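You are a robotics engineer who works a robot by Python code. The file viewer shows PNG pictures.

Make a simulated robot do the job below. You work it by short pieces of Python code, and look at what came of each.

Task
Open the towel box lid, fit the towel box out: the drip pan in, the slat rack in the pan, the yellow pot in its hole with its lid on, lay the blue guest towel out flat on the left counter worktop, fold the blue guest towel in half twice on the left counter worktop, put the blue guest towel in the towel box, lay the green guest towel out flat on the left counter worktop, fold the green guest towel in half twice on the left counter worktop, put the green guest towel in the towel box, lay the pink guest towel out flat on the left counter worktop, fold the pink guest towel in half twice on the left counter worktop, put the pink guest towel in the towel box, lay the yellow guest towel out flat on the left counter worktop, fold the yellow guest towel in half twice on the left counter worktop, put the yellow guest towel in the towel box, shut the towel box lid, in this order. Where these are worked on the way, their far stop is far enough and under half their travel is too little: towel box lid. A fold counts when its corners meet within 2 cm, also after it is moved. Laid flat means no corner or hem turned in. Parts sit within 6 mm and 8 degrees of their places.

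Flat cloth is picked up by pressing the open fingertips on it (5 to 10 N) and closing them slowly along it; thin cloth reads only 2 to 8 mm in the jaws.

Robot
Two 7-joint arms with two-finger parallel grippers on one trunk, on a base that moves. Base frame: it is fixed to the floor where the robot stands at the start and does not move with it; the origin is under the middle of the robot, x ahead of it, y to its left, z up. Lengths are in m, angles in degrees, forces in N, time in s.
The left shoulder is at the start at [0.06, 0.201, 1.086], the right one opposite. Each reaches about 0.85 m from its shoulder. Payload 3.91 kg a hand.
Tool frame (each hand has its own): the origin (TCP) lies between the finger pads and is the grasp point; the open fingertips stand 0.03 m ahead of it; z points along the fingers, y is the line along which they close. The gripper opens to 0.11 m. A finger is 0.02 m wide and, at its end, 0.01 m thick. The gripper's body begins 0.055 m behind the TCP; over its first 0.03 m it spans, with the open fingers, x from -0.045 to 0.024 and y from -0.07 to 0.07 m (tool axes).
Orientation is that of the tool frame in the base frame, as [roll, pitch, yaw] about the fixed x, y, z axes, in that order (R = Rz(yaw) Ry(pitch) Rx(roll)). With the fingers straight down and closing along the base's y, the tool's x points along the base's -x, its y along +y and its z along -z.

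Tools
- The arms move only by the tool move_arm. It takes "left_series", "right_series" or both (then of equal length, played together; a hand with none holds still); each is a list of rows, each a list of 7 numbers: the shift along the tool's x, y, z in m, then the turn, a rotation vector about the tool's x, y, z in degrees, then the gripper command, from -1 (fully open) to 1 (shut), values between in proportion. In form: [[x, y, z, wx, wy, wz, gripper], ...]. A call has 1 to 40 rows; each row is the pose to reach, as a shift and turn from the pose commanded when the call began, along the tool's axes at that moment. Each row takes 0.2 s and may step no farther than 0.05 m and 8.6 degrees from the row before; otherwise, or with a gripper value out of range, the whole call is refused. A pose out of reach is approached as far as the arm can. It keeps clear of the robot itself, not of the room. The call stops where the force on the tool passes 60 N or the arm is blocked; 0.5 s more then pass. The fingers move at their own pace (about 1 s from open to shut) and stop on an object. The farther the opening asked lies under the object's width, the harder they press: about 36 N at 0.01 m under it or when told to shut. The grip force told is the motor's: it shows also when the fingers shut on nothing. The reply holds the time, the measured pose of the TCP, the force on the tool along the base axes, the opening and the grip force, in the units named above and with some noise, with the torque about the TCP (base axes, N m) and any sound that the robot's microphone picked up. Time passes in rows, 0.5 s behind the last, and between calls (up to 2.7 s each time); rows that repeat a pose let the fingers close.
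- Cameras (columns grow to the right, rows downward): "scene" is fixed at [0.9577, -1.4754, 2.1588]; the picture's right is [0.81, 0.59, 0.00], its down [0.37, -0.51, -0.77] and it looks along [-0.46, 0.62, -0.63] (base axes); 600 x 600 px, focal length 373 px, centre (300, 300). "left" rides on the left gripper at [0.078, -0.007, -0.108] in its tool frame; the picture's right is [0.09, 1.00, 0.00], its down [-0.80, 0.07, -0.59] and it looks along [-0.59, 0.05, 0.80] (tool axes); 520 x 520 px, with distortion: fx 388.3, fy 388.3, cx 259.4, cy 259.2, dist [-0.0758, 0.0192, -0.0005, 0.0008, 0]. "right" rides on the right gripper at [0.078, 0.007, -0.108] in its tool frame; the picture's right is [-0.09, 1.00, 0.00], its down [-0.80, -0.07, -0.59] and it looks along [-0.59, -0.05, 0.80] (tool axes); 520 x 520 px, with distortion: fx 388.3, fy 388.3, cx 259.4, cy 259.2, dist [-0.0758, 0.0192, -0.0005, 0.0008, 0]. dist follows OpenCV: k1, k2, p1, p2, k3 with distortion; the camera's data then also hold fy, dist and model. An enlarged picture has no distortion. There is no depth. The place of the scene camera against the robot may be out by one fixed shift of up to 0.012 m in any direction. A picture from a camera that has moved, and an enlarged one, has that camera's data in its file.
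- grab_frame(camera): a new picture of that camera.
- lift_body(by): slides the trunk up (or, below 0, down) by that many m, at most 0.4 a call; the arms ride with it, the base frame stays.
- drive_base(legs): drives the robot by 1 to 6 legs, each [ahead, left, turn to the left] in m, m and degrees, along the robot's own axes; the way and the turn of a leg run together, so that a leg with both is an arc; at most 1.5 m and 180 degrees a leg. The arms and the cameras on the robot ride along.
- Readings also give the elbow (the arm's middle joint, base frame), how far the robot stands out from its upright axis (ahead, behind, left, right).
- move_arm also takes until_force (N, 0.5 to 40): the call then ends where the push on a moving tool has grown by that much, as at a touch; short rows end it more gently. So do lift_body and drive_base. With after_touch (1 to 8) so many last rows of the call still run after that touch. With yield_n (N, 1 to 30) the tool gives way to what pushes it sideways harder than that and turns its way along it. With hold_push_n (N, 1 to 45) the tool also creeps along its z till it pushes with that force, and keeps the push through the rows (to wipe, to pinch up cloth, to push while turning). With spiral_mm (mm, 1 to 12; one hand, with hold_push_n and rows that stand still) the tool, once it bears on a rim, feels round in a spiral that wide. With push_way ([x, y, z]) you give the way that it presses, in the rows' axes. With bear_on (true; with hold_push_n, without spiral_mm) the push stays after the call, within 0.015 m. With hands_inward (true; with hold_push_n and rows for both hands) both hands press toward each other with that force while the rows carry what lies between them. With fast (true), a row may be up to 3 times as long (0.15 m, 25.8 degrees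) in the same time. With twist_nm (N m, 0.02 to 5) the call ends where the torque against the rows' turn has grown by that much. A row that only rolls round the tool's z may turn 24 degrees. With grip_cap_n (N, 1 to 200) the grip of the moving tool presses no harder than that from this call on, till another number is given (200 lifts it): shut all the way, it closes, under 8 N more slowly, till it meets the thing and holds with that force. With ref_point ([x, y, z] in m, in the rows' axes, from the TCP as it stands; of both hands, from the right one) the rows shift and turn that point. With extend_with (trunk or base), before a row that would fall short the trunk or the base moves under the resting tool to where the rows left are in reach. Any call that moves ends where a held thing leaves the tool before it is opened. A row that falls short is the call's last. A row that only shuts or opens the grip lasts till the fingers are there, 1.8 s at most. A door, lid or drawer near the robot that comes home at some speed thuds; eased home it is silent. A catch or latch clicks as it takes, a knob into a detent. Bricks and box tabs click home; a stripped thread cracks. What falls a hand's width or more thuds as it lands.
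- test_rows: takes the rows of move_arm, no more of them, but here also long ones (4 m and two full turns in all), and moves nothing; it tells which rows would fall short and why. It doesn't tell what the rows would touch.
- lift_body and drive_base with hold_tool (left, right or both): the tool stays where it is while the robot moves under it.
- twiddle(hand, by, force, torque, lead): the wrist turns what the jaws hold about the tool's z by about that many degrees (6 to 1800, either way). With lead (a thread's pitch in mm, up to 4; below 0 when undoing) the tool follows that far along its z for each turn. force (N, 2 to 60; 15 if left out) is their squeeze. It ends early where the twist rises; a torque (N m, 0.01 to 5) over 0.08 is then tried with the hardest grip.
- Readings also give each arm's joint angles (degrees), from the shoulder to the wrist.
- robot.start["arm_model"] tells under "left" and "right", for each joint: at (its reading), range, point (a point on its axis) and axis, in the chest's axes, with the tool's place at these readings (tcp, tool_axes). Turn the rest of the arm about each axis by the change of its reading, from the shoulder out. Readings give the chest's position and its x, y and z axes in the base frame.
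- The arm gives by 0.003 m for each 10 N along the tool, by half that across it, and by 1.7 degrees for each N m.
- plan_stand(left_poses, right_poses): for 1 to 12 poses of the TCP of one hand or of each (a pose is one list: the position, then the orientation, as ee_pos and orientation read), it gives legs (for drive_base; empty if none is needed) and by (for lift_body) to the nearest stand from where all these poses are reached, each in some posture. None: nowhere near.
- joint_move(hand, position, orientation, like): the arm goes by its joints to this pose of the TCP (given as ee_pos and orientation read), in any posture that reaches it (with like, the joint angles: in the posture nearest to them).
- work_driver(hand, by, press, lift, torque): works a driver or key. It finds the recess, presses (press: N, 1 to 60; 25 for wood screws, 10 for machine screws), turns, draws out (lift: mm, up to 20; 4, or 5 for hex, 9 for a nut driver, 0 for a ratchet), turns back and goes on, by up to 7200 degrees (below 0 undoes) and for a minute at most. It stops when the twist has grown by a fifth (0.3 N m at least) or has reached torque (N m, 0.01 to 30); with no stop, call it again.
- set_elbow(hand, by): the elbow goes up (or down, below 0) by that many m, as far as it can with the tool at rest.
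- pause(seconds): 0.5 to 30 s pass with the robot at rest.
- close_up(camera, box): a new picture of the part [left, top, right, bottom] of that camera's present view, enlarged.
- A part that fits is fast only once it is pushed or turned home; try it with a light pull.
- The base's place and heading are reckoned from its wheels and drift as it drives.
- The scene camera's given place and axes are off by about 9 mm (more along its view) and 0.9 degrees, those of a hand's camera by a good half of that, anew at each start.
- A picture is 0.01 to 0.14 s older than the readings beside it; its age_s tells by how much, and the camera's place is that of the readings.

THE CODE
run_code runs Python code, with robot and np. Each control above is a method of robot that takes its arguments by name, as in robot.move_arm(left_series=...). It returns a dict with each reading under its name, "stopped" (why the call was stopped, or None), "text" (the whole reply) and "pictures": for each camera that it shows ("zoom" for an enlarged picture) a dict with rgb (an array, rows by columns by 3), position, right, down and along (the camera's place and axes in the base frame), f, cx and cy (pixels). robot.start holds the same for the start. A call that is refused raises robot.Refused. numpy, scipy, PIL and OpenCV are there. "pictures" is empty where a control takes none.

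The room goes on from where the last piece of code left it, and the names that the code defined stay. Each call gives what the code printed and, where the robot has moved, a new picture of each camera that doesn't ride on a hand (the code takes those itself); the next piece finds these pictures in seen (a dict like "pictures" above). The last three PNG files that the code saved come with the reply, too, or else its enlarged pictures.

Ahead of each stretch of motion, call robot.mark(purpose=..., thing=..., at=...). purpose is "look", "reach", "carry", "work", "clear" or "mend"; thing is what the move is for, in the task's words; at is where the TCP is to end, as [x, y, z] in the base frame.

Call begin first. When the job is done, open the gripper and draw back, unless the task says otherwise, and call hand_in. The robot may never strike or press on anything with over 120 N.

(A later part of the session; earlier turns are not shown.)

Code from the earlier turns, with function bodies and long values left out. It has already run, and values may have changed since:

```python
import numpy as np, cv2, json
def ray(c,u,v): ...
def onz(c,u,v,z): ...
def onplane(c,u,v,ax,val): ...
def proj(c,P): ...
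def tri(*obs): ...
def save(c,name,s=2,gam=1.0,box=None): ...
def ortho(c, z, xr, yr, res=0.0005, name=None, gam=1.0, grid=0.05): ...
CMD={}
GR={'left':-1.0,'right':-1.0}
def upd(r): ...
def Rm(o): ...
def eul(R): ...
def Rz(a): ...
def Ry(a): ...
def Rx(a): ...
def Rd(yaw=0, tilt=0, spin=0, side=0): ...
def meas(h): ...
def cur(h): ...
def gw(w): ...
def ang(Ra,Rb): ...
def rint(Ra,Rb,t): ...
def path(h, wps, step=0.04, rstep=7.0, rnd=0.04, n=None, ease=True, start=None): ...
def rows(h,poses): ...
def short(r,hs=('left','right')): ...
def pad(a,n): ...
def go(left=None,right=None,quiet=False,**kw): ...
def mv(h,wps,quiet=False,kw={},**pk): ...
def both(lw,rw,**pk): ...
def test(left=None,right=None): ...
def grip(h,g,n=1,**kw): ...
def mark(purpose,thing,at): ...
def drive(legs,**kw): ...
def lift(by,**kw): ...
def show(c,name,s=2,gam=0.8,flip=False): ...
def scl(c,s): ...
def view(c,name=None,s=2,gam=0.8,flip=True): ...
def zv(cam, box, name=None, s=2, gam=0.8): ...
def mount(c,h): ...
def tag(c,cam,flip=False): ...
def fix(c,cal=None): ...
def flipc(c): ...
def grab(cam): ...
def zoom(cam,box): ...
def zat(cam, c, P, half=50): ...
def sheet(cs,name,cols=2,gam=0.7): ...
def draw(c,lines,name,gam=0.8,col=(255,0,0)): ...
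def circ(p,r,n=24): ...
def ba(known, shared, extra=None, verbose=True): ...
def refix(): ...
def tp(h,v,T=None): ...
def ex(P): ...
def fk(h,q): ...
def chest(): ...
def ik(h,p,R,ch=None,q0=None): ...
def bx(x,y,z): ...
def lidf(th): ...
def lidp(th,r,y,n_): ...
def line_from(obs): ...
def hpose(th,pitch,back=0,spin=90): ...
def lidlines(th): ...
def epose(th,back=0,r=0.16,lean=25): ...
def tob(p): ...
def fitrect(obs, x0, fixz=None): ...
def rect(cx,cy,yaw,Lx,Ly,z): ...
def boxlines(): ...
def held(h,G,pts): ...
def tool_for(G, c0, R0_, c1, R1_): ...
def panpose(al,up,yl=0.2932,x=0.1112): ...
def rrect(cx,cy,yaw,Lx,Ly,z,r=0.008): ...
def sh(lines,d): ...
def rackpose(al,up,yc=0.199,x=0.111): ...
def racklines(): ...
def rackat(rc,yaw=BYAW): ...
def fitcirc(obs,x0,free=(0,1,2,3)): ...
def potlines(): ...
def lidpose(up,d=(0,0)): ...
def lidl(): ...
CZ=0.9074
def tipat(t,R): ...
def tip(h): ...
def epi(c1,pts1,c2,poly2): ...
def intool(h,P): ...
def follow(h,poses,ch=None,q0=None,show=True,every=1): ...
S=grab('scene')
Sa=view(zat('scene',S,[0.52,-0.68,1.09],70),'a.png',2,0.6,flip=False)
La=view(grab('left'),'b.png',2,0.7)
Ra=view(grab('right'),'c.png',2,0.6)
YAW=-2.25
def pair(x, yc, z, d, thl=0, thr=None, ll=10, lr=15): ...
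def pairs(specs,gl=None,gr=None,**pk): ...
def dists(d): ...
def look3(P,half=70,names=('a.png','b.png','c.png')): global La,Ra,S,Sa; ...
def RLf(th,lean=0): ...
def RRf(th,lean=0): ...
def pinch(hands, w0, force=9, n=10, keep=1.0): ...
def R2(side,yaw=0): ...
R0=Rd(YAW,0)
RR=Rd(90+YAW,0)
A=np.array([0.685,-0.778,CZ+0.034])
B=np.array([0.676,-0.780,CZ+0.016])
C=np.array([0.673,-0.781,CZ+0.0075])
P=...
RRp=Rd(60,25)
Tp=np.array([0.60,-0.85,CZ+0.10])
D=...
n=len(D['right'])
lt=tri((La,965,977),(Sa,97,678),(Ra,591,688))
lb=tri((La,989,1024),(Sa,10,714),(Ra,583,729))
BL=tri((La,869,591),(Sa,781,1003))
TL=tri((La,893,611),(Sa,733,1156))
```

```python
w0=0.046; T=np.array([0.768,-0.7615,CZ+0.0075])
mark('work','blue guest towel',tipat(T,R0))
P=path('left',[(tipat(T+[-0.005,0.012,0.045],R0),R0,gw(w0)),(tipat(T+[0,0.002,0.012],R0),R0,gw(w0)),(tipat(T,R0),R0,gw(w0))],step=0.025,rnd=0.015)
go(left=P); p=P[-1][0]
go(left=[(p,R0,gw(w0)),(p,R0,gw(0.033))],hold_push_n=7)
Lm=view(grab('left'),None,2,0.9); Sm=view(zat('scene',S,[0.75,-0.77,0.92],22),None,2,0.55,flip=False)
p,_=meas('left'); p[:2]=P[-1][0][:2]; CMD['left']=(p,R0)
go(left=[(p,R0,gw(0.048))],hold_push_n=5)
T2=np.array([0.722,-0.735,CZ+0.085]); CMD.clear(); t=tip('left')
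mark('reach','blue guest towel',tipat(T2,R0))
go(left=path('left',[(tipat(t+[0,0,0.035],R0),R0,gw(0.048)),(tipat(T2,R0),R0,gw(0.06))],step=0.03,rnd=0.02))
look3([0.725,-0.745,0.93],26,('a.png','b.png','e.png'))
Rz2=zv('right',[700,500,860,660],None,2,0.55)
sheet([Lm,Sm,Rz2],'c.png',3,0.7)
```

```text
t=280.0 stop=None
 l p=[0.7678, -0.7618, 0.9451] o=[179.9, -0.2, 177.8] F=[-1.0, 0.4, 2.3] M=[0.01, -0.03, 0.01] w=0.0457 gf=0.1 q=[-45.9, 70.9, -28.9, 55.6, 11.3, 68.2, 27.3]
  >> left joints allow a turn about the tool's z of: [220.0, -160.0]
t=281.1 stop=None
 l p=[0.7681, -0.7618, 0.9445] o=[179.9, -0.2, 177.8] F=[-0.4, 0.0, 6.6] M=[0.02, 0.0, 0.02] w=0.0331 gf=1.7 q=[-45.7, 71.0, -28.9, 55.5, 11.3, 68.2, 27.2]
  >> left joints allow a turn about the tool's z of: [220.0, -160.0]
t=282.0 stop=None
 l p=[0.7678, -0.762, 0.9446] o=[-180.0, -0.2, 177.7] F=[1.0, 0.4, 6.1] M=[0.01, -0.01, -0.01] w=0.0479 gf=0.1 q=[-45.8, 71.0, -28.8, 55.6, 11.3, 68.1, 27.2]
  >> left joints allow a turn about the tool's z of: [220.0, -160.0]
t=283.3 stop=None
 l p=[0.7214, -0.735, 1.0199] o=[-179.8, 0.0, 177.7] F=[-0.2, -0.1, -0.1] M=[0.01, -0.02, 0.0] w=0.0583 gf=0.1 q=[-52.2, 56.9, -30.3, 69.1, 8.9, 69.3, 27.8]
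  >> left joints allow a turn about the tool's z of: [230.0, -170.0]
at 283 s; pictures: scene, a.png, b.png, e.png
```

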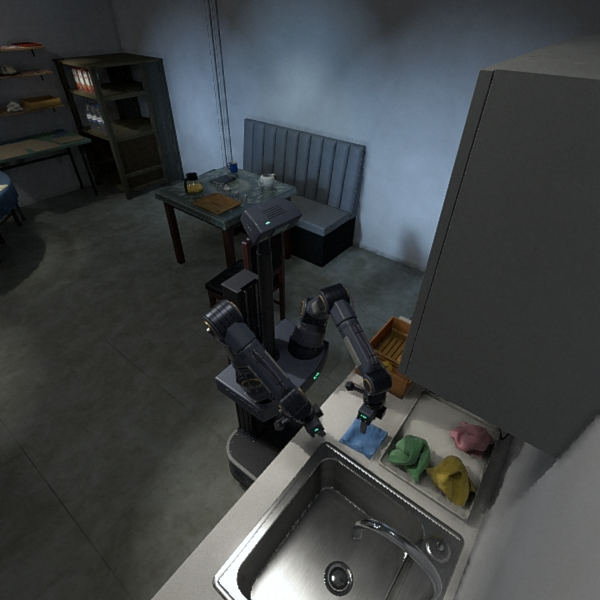

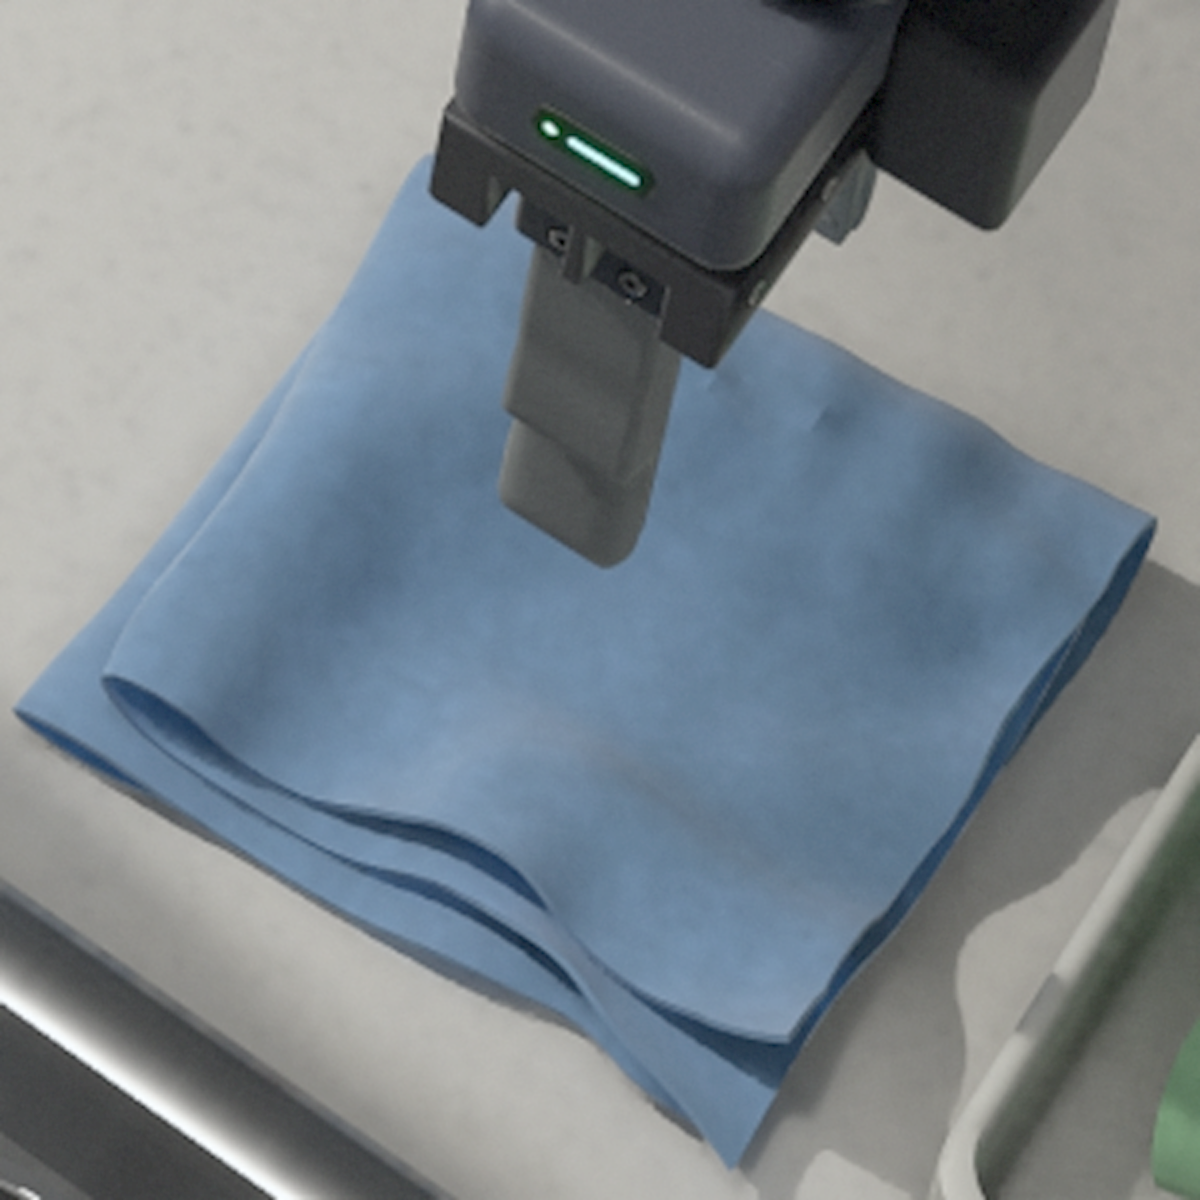

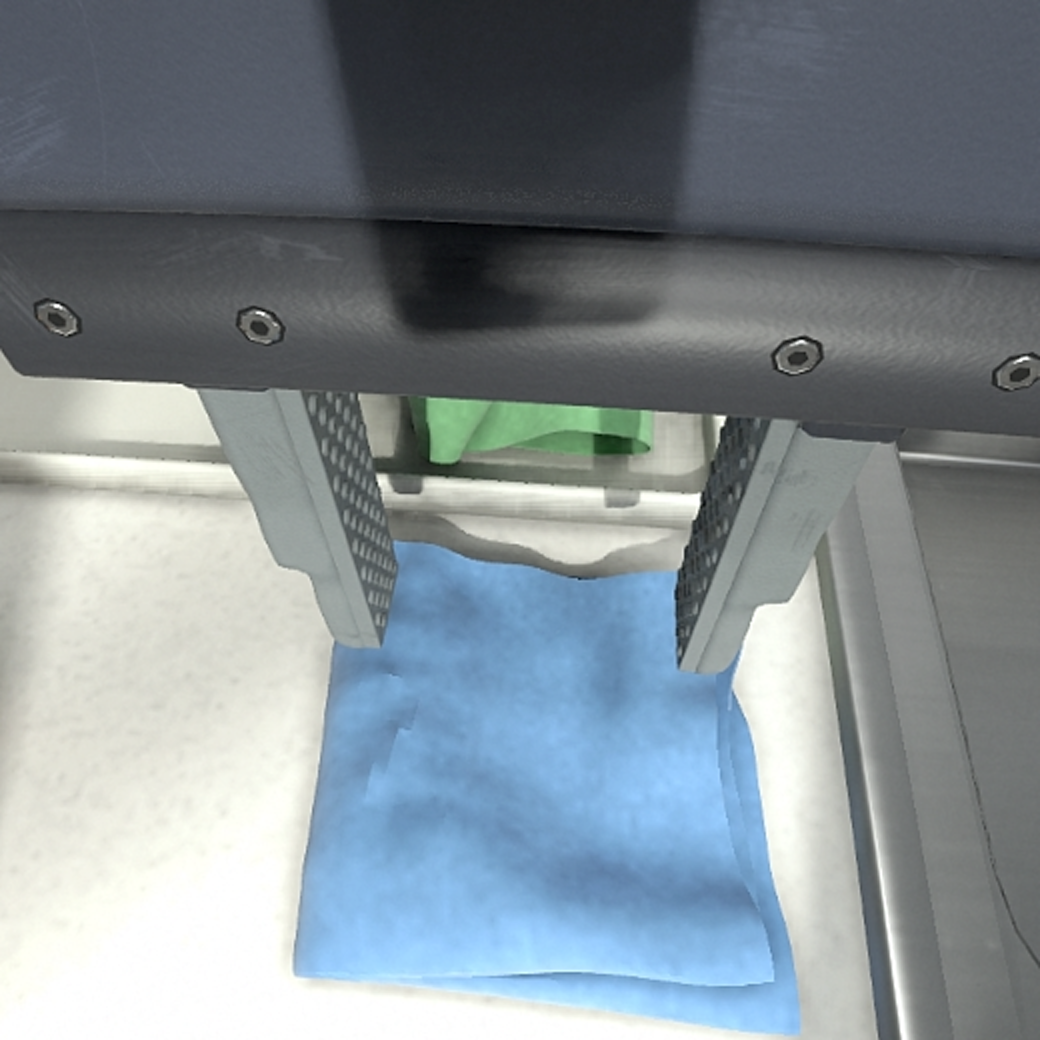

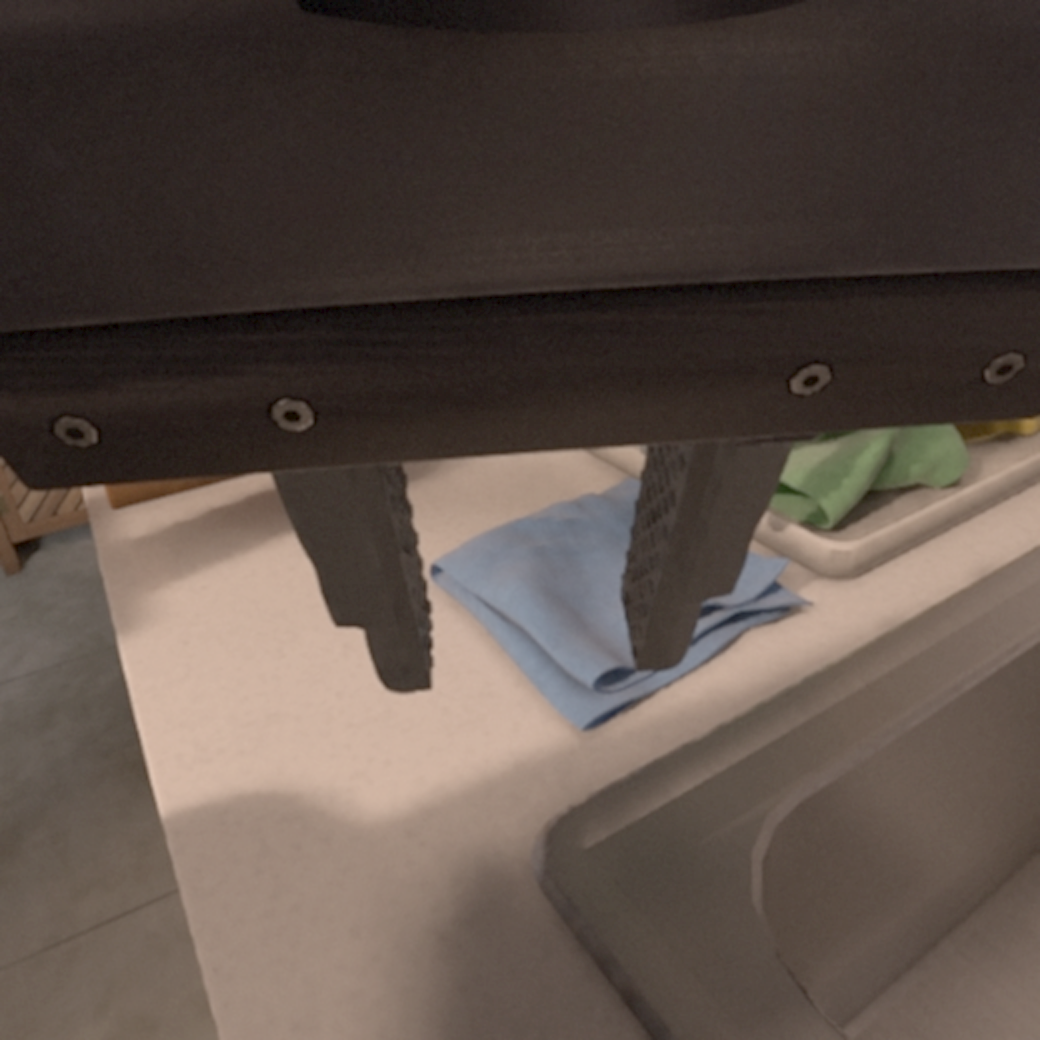

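```python
sheet([Lm,Sm],'a.png',2,0.7); save(Rz2,'b.png',1,0.55)
BL=tri((Sa,790,1040),(Ra,786,560)); TL=tri((Sa,735,1170),(Ra,810,603)); print(BL,TL,BL[0]-TL[0],np.linalg.norm(BL[0]-TL[0]))
BL=tri((Sa,781,1003),(Ra,779,550)); TL=tri((Sa,733,1156),(Ra,806,600)); print(BL[0]-TL[0],np.linalg.norm(BL[0]-TL[0]))
```

```text
(array([ 0.7824, -0.7863,  0.9243]), [0.0025, 0.0025]) (array([ 0.7833, -0.8009,  0.909 ]), [0.0025, 0.0025]) [-0.0009  0.0146  0.0153] 0.021165800346918246
[-0.0029  0.0151  0.0193] 0.02466896596419275
at 283 s; pictures: b.png
```

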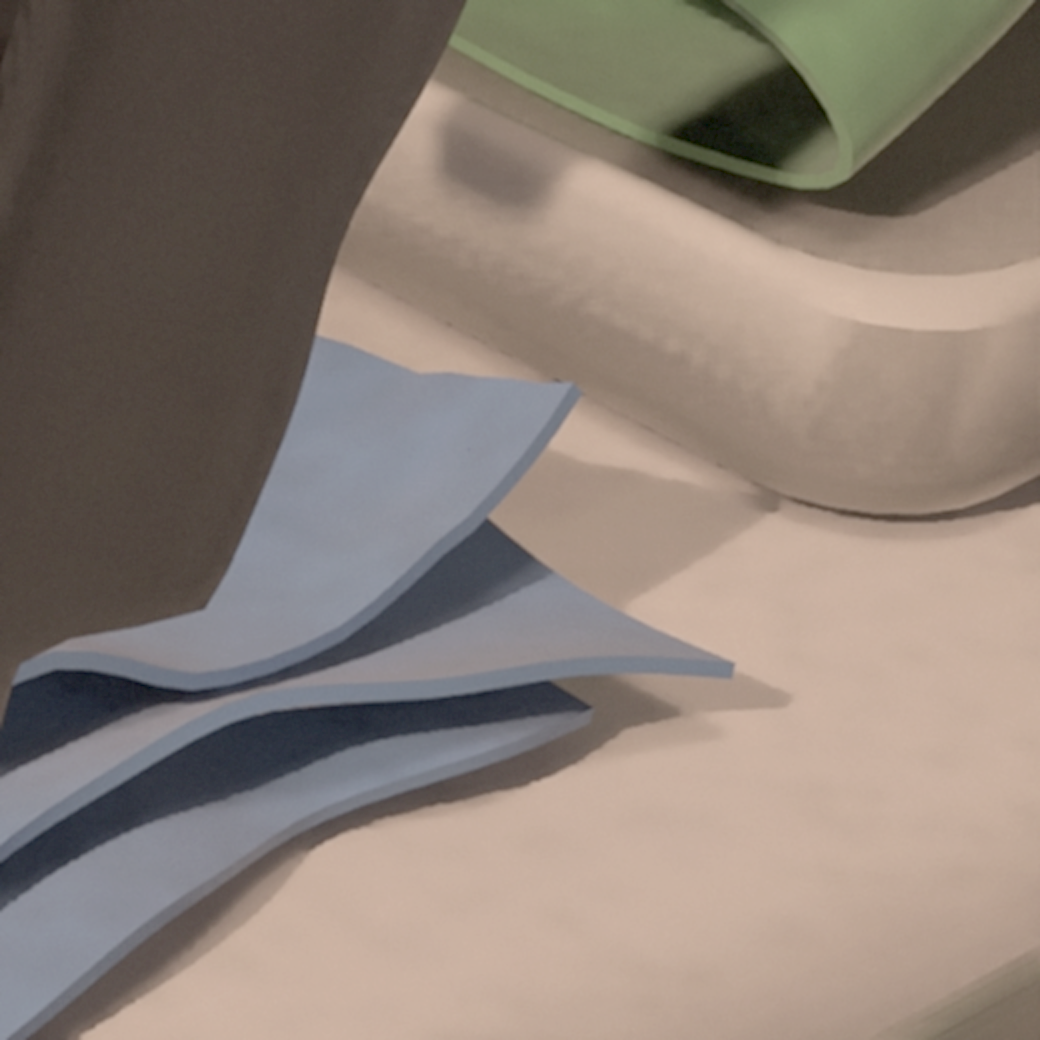

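```python
save(Lm,'a.png',1,0.9); save(Sm,'b.png',1,0.55)
```

```text
at 283 s; pictures: a.png, b.png
```

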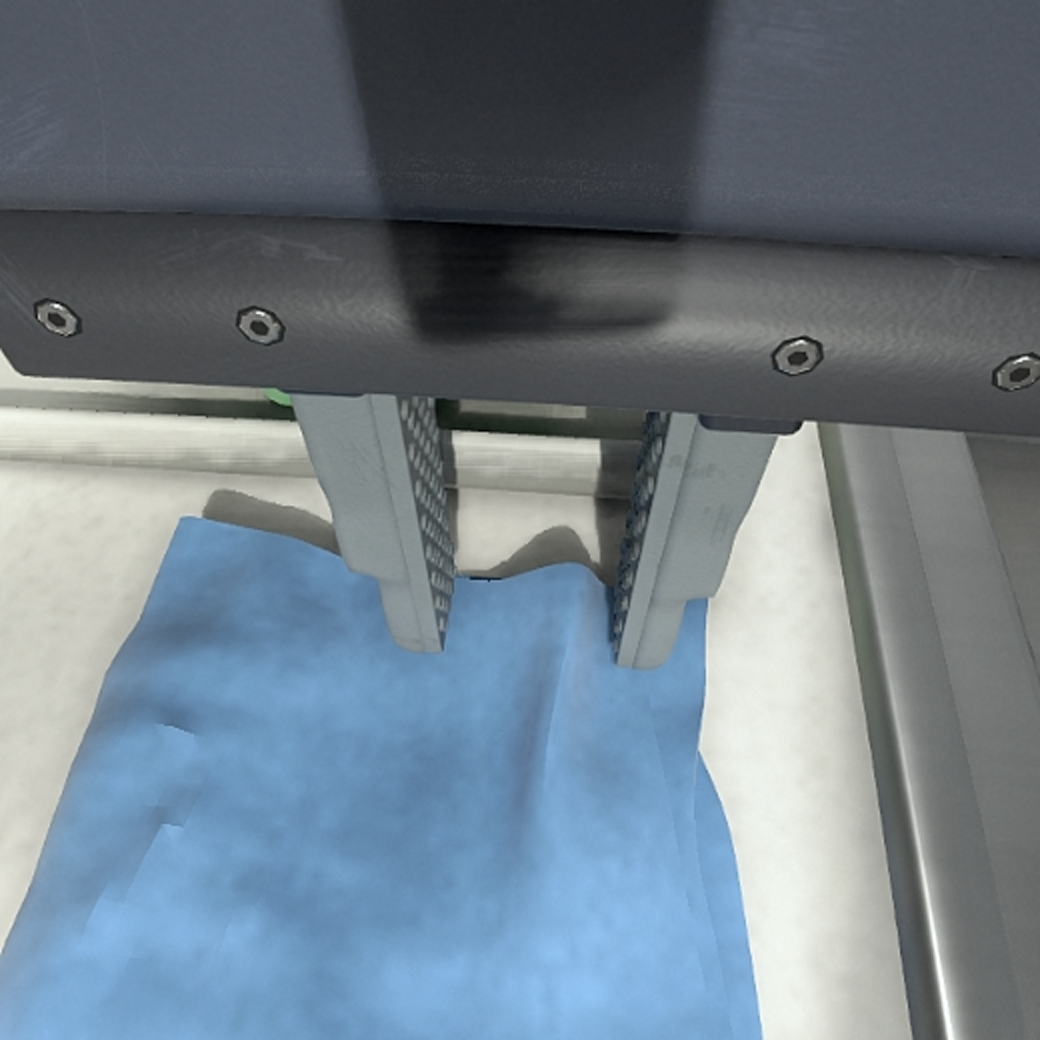

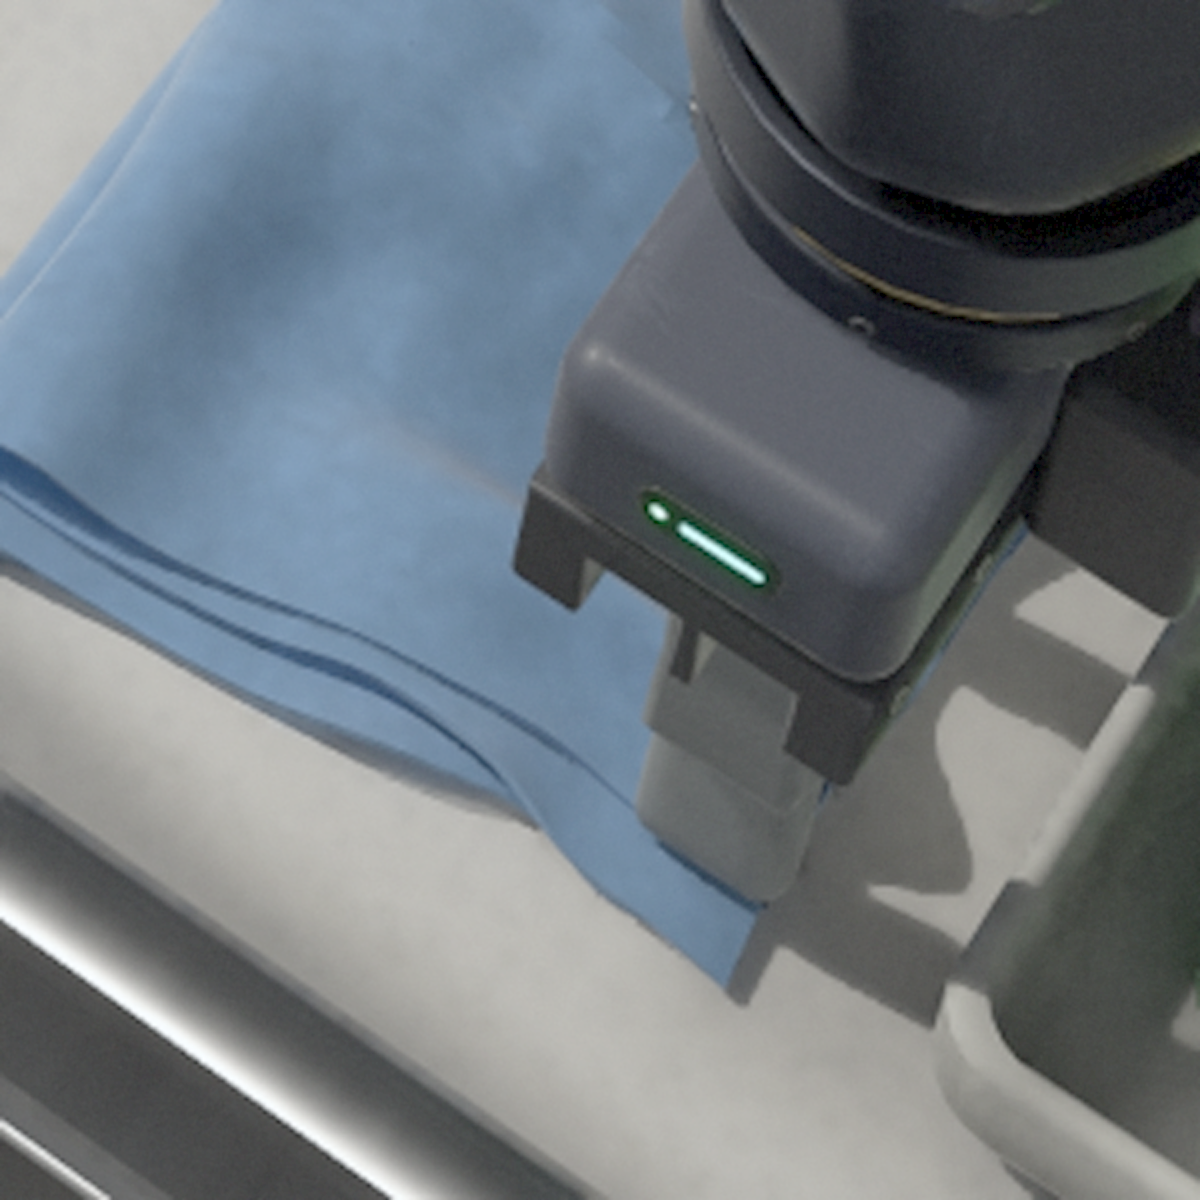

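```python
R9=Rd(90+YAW,0); w0=0.040; T=np.array([0.7545,-0.7815,CZ+0.0075])
mark('work','blue guest towel',tipat(T,R9))
P=path('left',[(tipat(T+[-0.008,0.002,0.045],R9),R9,gw(w0)),(tipat(T+[-0.002,0,0.012],R9),R9,gw(w0)),(tipat(T,R9),R9,gw(w0))],step=0.025,rstep=8.3,rnd=0.015)
r=test(left=P)
go(left=P); p=P[-1][0]
go(left=[(p,R9,gw(w0)),(p,R9,gw(0.027)),(p,R9,gw(0.041))],hold_push_n=6)
T2=np.array([0.722,-0.745,CZ+0.075]); CMD.clear(); t=tip('left')
mark('reach','blue guest towel',tipat(T2,R9))
go(left=path('left',[(tipat(t+[0,0,0.035],R9),R9,gw(0.041)),(tipat(T2,R9),R9,gw(0.056))],step=0.03,rnd=0.02))
Rz2=zv('right',[700,500,860,660],'a.png',2,0.55)
look3([0.725,-0.745,0.93],26,('b.png','c.png',None))
```

```text
every row is in reach
t=286.8 stop=None
 l p=[0.7541, -0.7814, 0.9443] o=[180.0, 0.2, -92.3] F=[-0.4, 0.1, 4.8] M=[0.05, 0.08, -0.01] w=0.0403 gf=0.2 q=[-54.3, 76.3, -45.6, 55.6, 29.3, 70.9, 111.3]
  >> left joints allow a turn about the tool's z of: [320.0, -70.0]
t=288.6 stop=None
 l p=[0.7545, -0.7814, 0.9443] o=[-179.9, -0.3, -92.2] F=[0.8, 0.0, 4.6] M=[0.0, 0.04, 0.01] w=0.0410 gf=0.1 q=[-54.3, 76.1, -45.4, 56.0, 29.5, 70.3, 111.1]
  >> left joints allow a turn about the tool's z of: [320.0, -70.0]
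t=290.0 stop=None
 l p=[0.7214, -0.7451, 1.0105] o=[-180.0, 0.2, -92.2] F=[-0.2, -0.2, -0.4] M=[0.04, -0.03, 0.0] w=0.0544 gf=0.0 q=[-60.3, 64.6, -48.0, 67.8, 26.1, 71.9, 109.0]
  >> left joints allow a turn about the tool's z of: [320.0, -80.0]
at 290 s; pictures: scene, a.png, b.png, c.png
```

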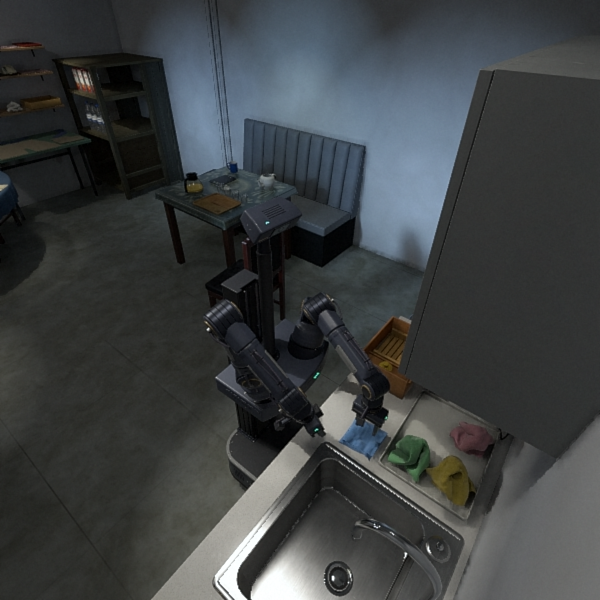

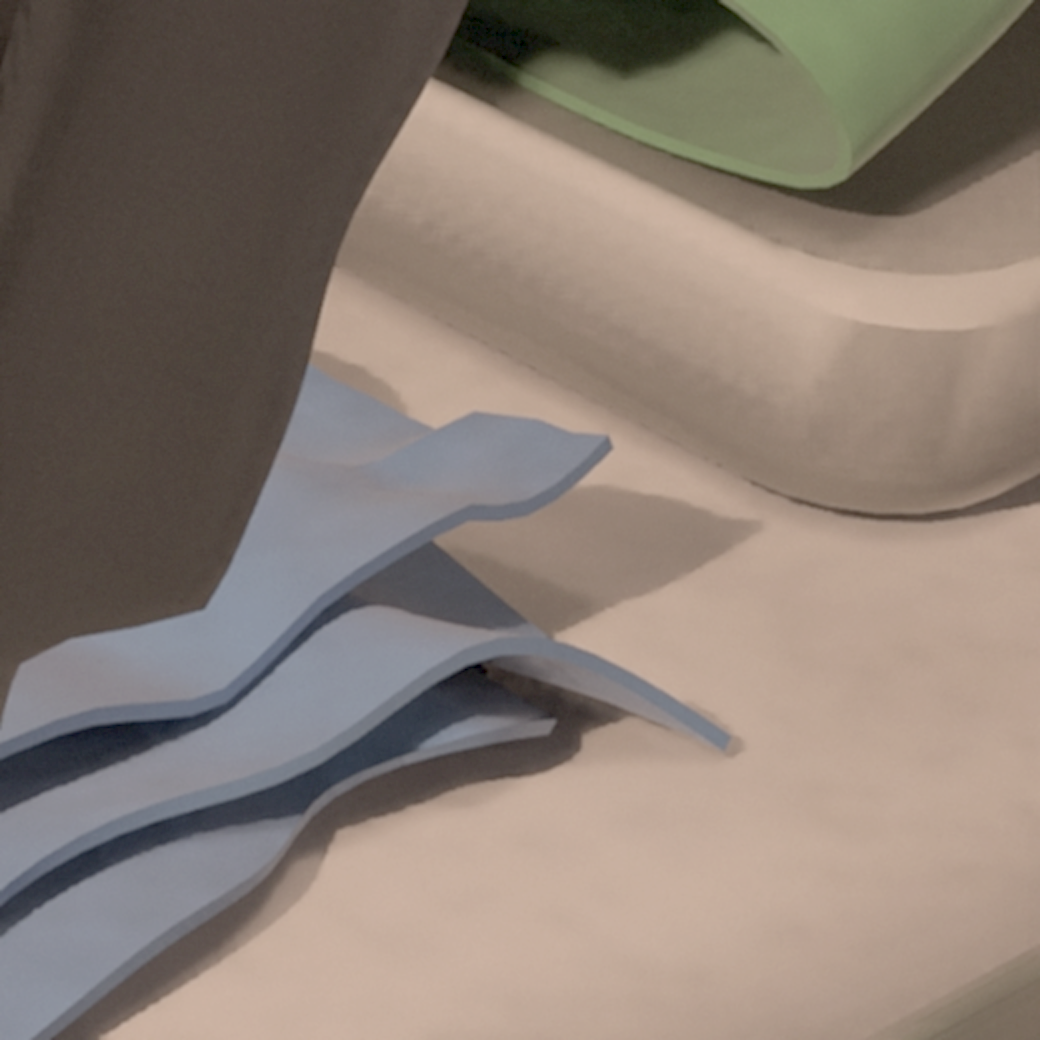

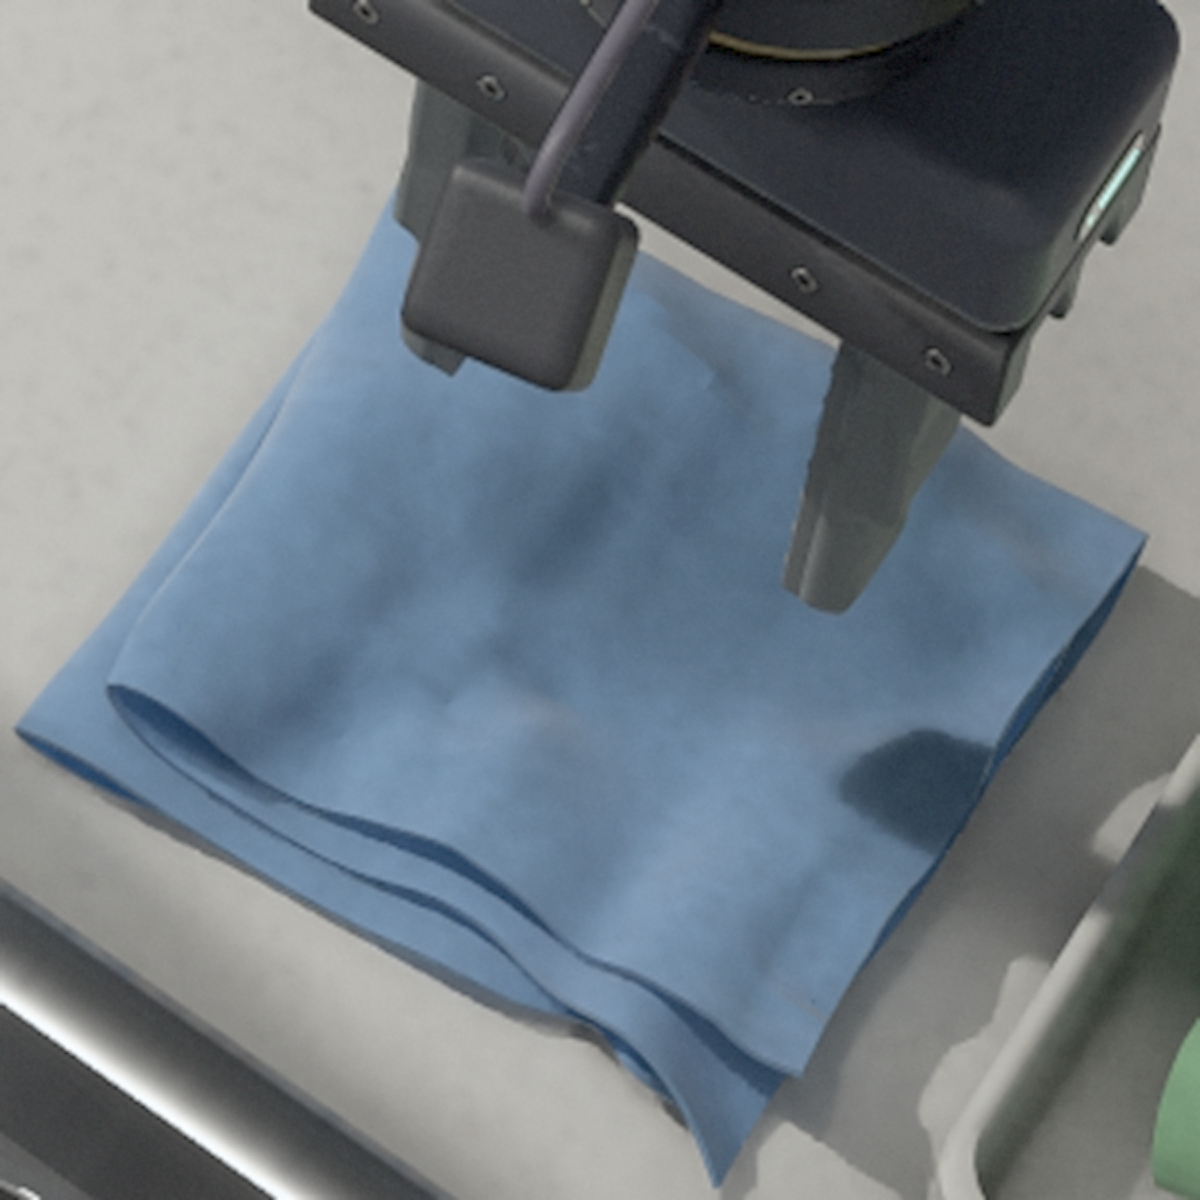

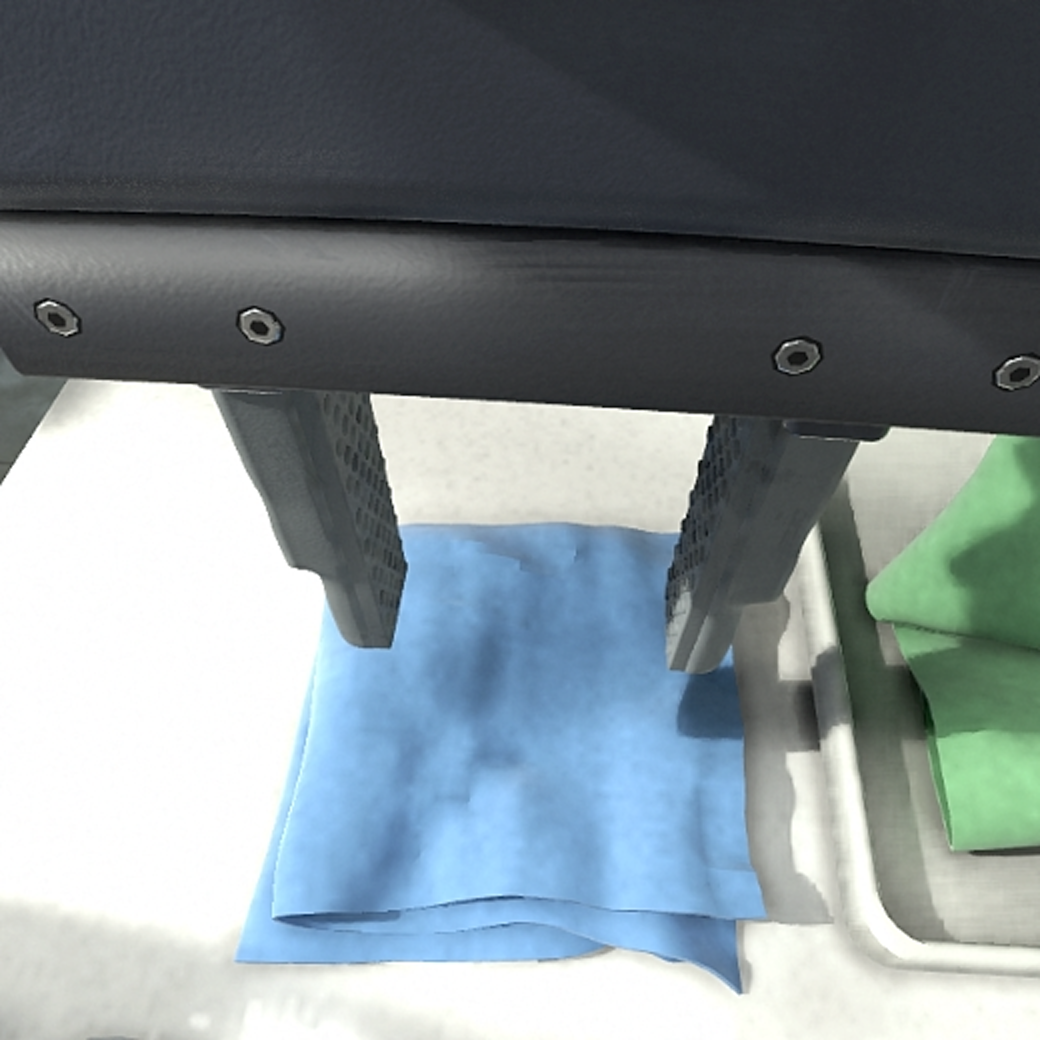

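```python
BL=tri((Sa,804,1076),(Rz2,610,442),(La,767,918)); TL=tri((Sa,719,1187),(Rz2,730,745),(La,742,994)); print(BL,TL,BL[0]-TL[0],np.linalg.norm(BL[0]-TL[0]))
for a,b in((((Sa,804,1076),(Rz2,610,442)),((Sa,719,1187),(Rz2,730,745))),(((La,767,918),(Rz2,610,442)),((La,742,994),(Rz2,730,745)))):
    p,q=tri(*a)[0],tri(*b)[0]; print(p,q,p-q,np.linalg.norm(p-q))
print('TR',onz(Rz2,555,725,CZ+0.006))
```

```text
(array([ 0.7833, -0.7894,  0.9208]), [0.0038, 0.003, 0.0041]) (array([ 0.7792, -0.8045,  0.906 ]), [0.0036, 0.0027, 0.004]) [0.0041 0.0151 0.0148] 0.021510913361842635
[ 0.7862 -0.7879  0.9203] [ 0.7822 -0.803   0.9052] [0.004  0.0151 0.0151] 0.02175602722804328
[ 0.7772 -0.7918  0.9276] [ 0.7737 -0.8062  0.9125] [0.0035 0.0145 0.0151] 0.021188729113924665
TR [ 0.7656 -0.7986  0.9134]
at 290 s; pictures: none, as the robot has not moved
```

```python
A=np.array([0.771,-0.822,CZ+0.03]); B=np.array([0.772,-0.8195,CZ+0.0025]); C=np.array([0.772,-0.806,CZ+0.002])
mark('work','blue guest towel',tipat(C,R9))
P=[(p,R,1.0) for p,R,_ in path('left',[(tipat(A,R9),R9,1.0),(tipat(B,R9),R9,1.0)],step=0.022,rnd=0.015)]
P+=path('left',[(tipat(C,R9),R9,1.0)],step=0.005,start=P[-1])
P+=[P[-1]]
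T2=np.array([0.718,-0.745,CZ+0.07])
P+=path('left',[(tipat(C+[0,-0.006,0.012],R9),R9,1.0),(tipat(C+[0,-0.004,0.045],R9),R9,1.0),(tipat(T2,R9),R9,gw(0.056))],step=0.025,rnd=0.015,start=P[-1])
r=test(left=P); go(left=P)
Rz2=zv('right',[700,500,860,660],'a.png',2,0.55)
look3([0.725,-0.745,0.93],26,('b.png','c.png',None))
```

```text
every row is in reach
t=294.6 stop=None
 l p=[0.7179, -0.7445, 1.0053] o=[179.9, 0.2, -92.2] F=[-0.3, -0.1, -0.1] M=[0.03, -0.04, 0.0] w=0.0562 gf=0.2 q=[-60.7, 64.6, -48.0, 69.2, 26.5, 70.9, 108.6]
  >> left joints allow a turn about the tool's z of: [320.0, -80.0]
at 295 s; pictures: scene, a.png, b.png, c.png
```

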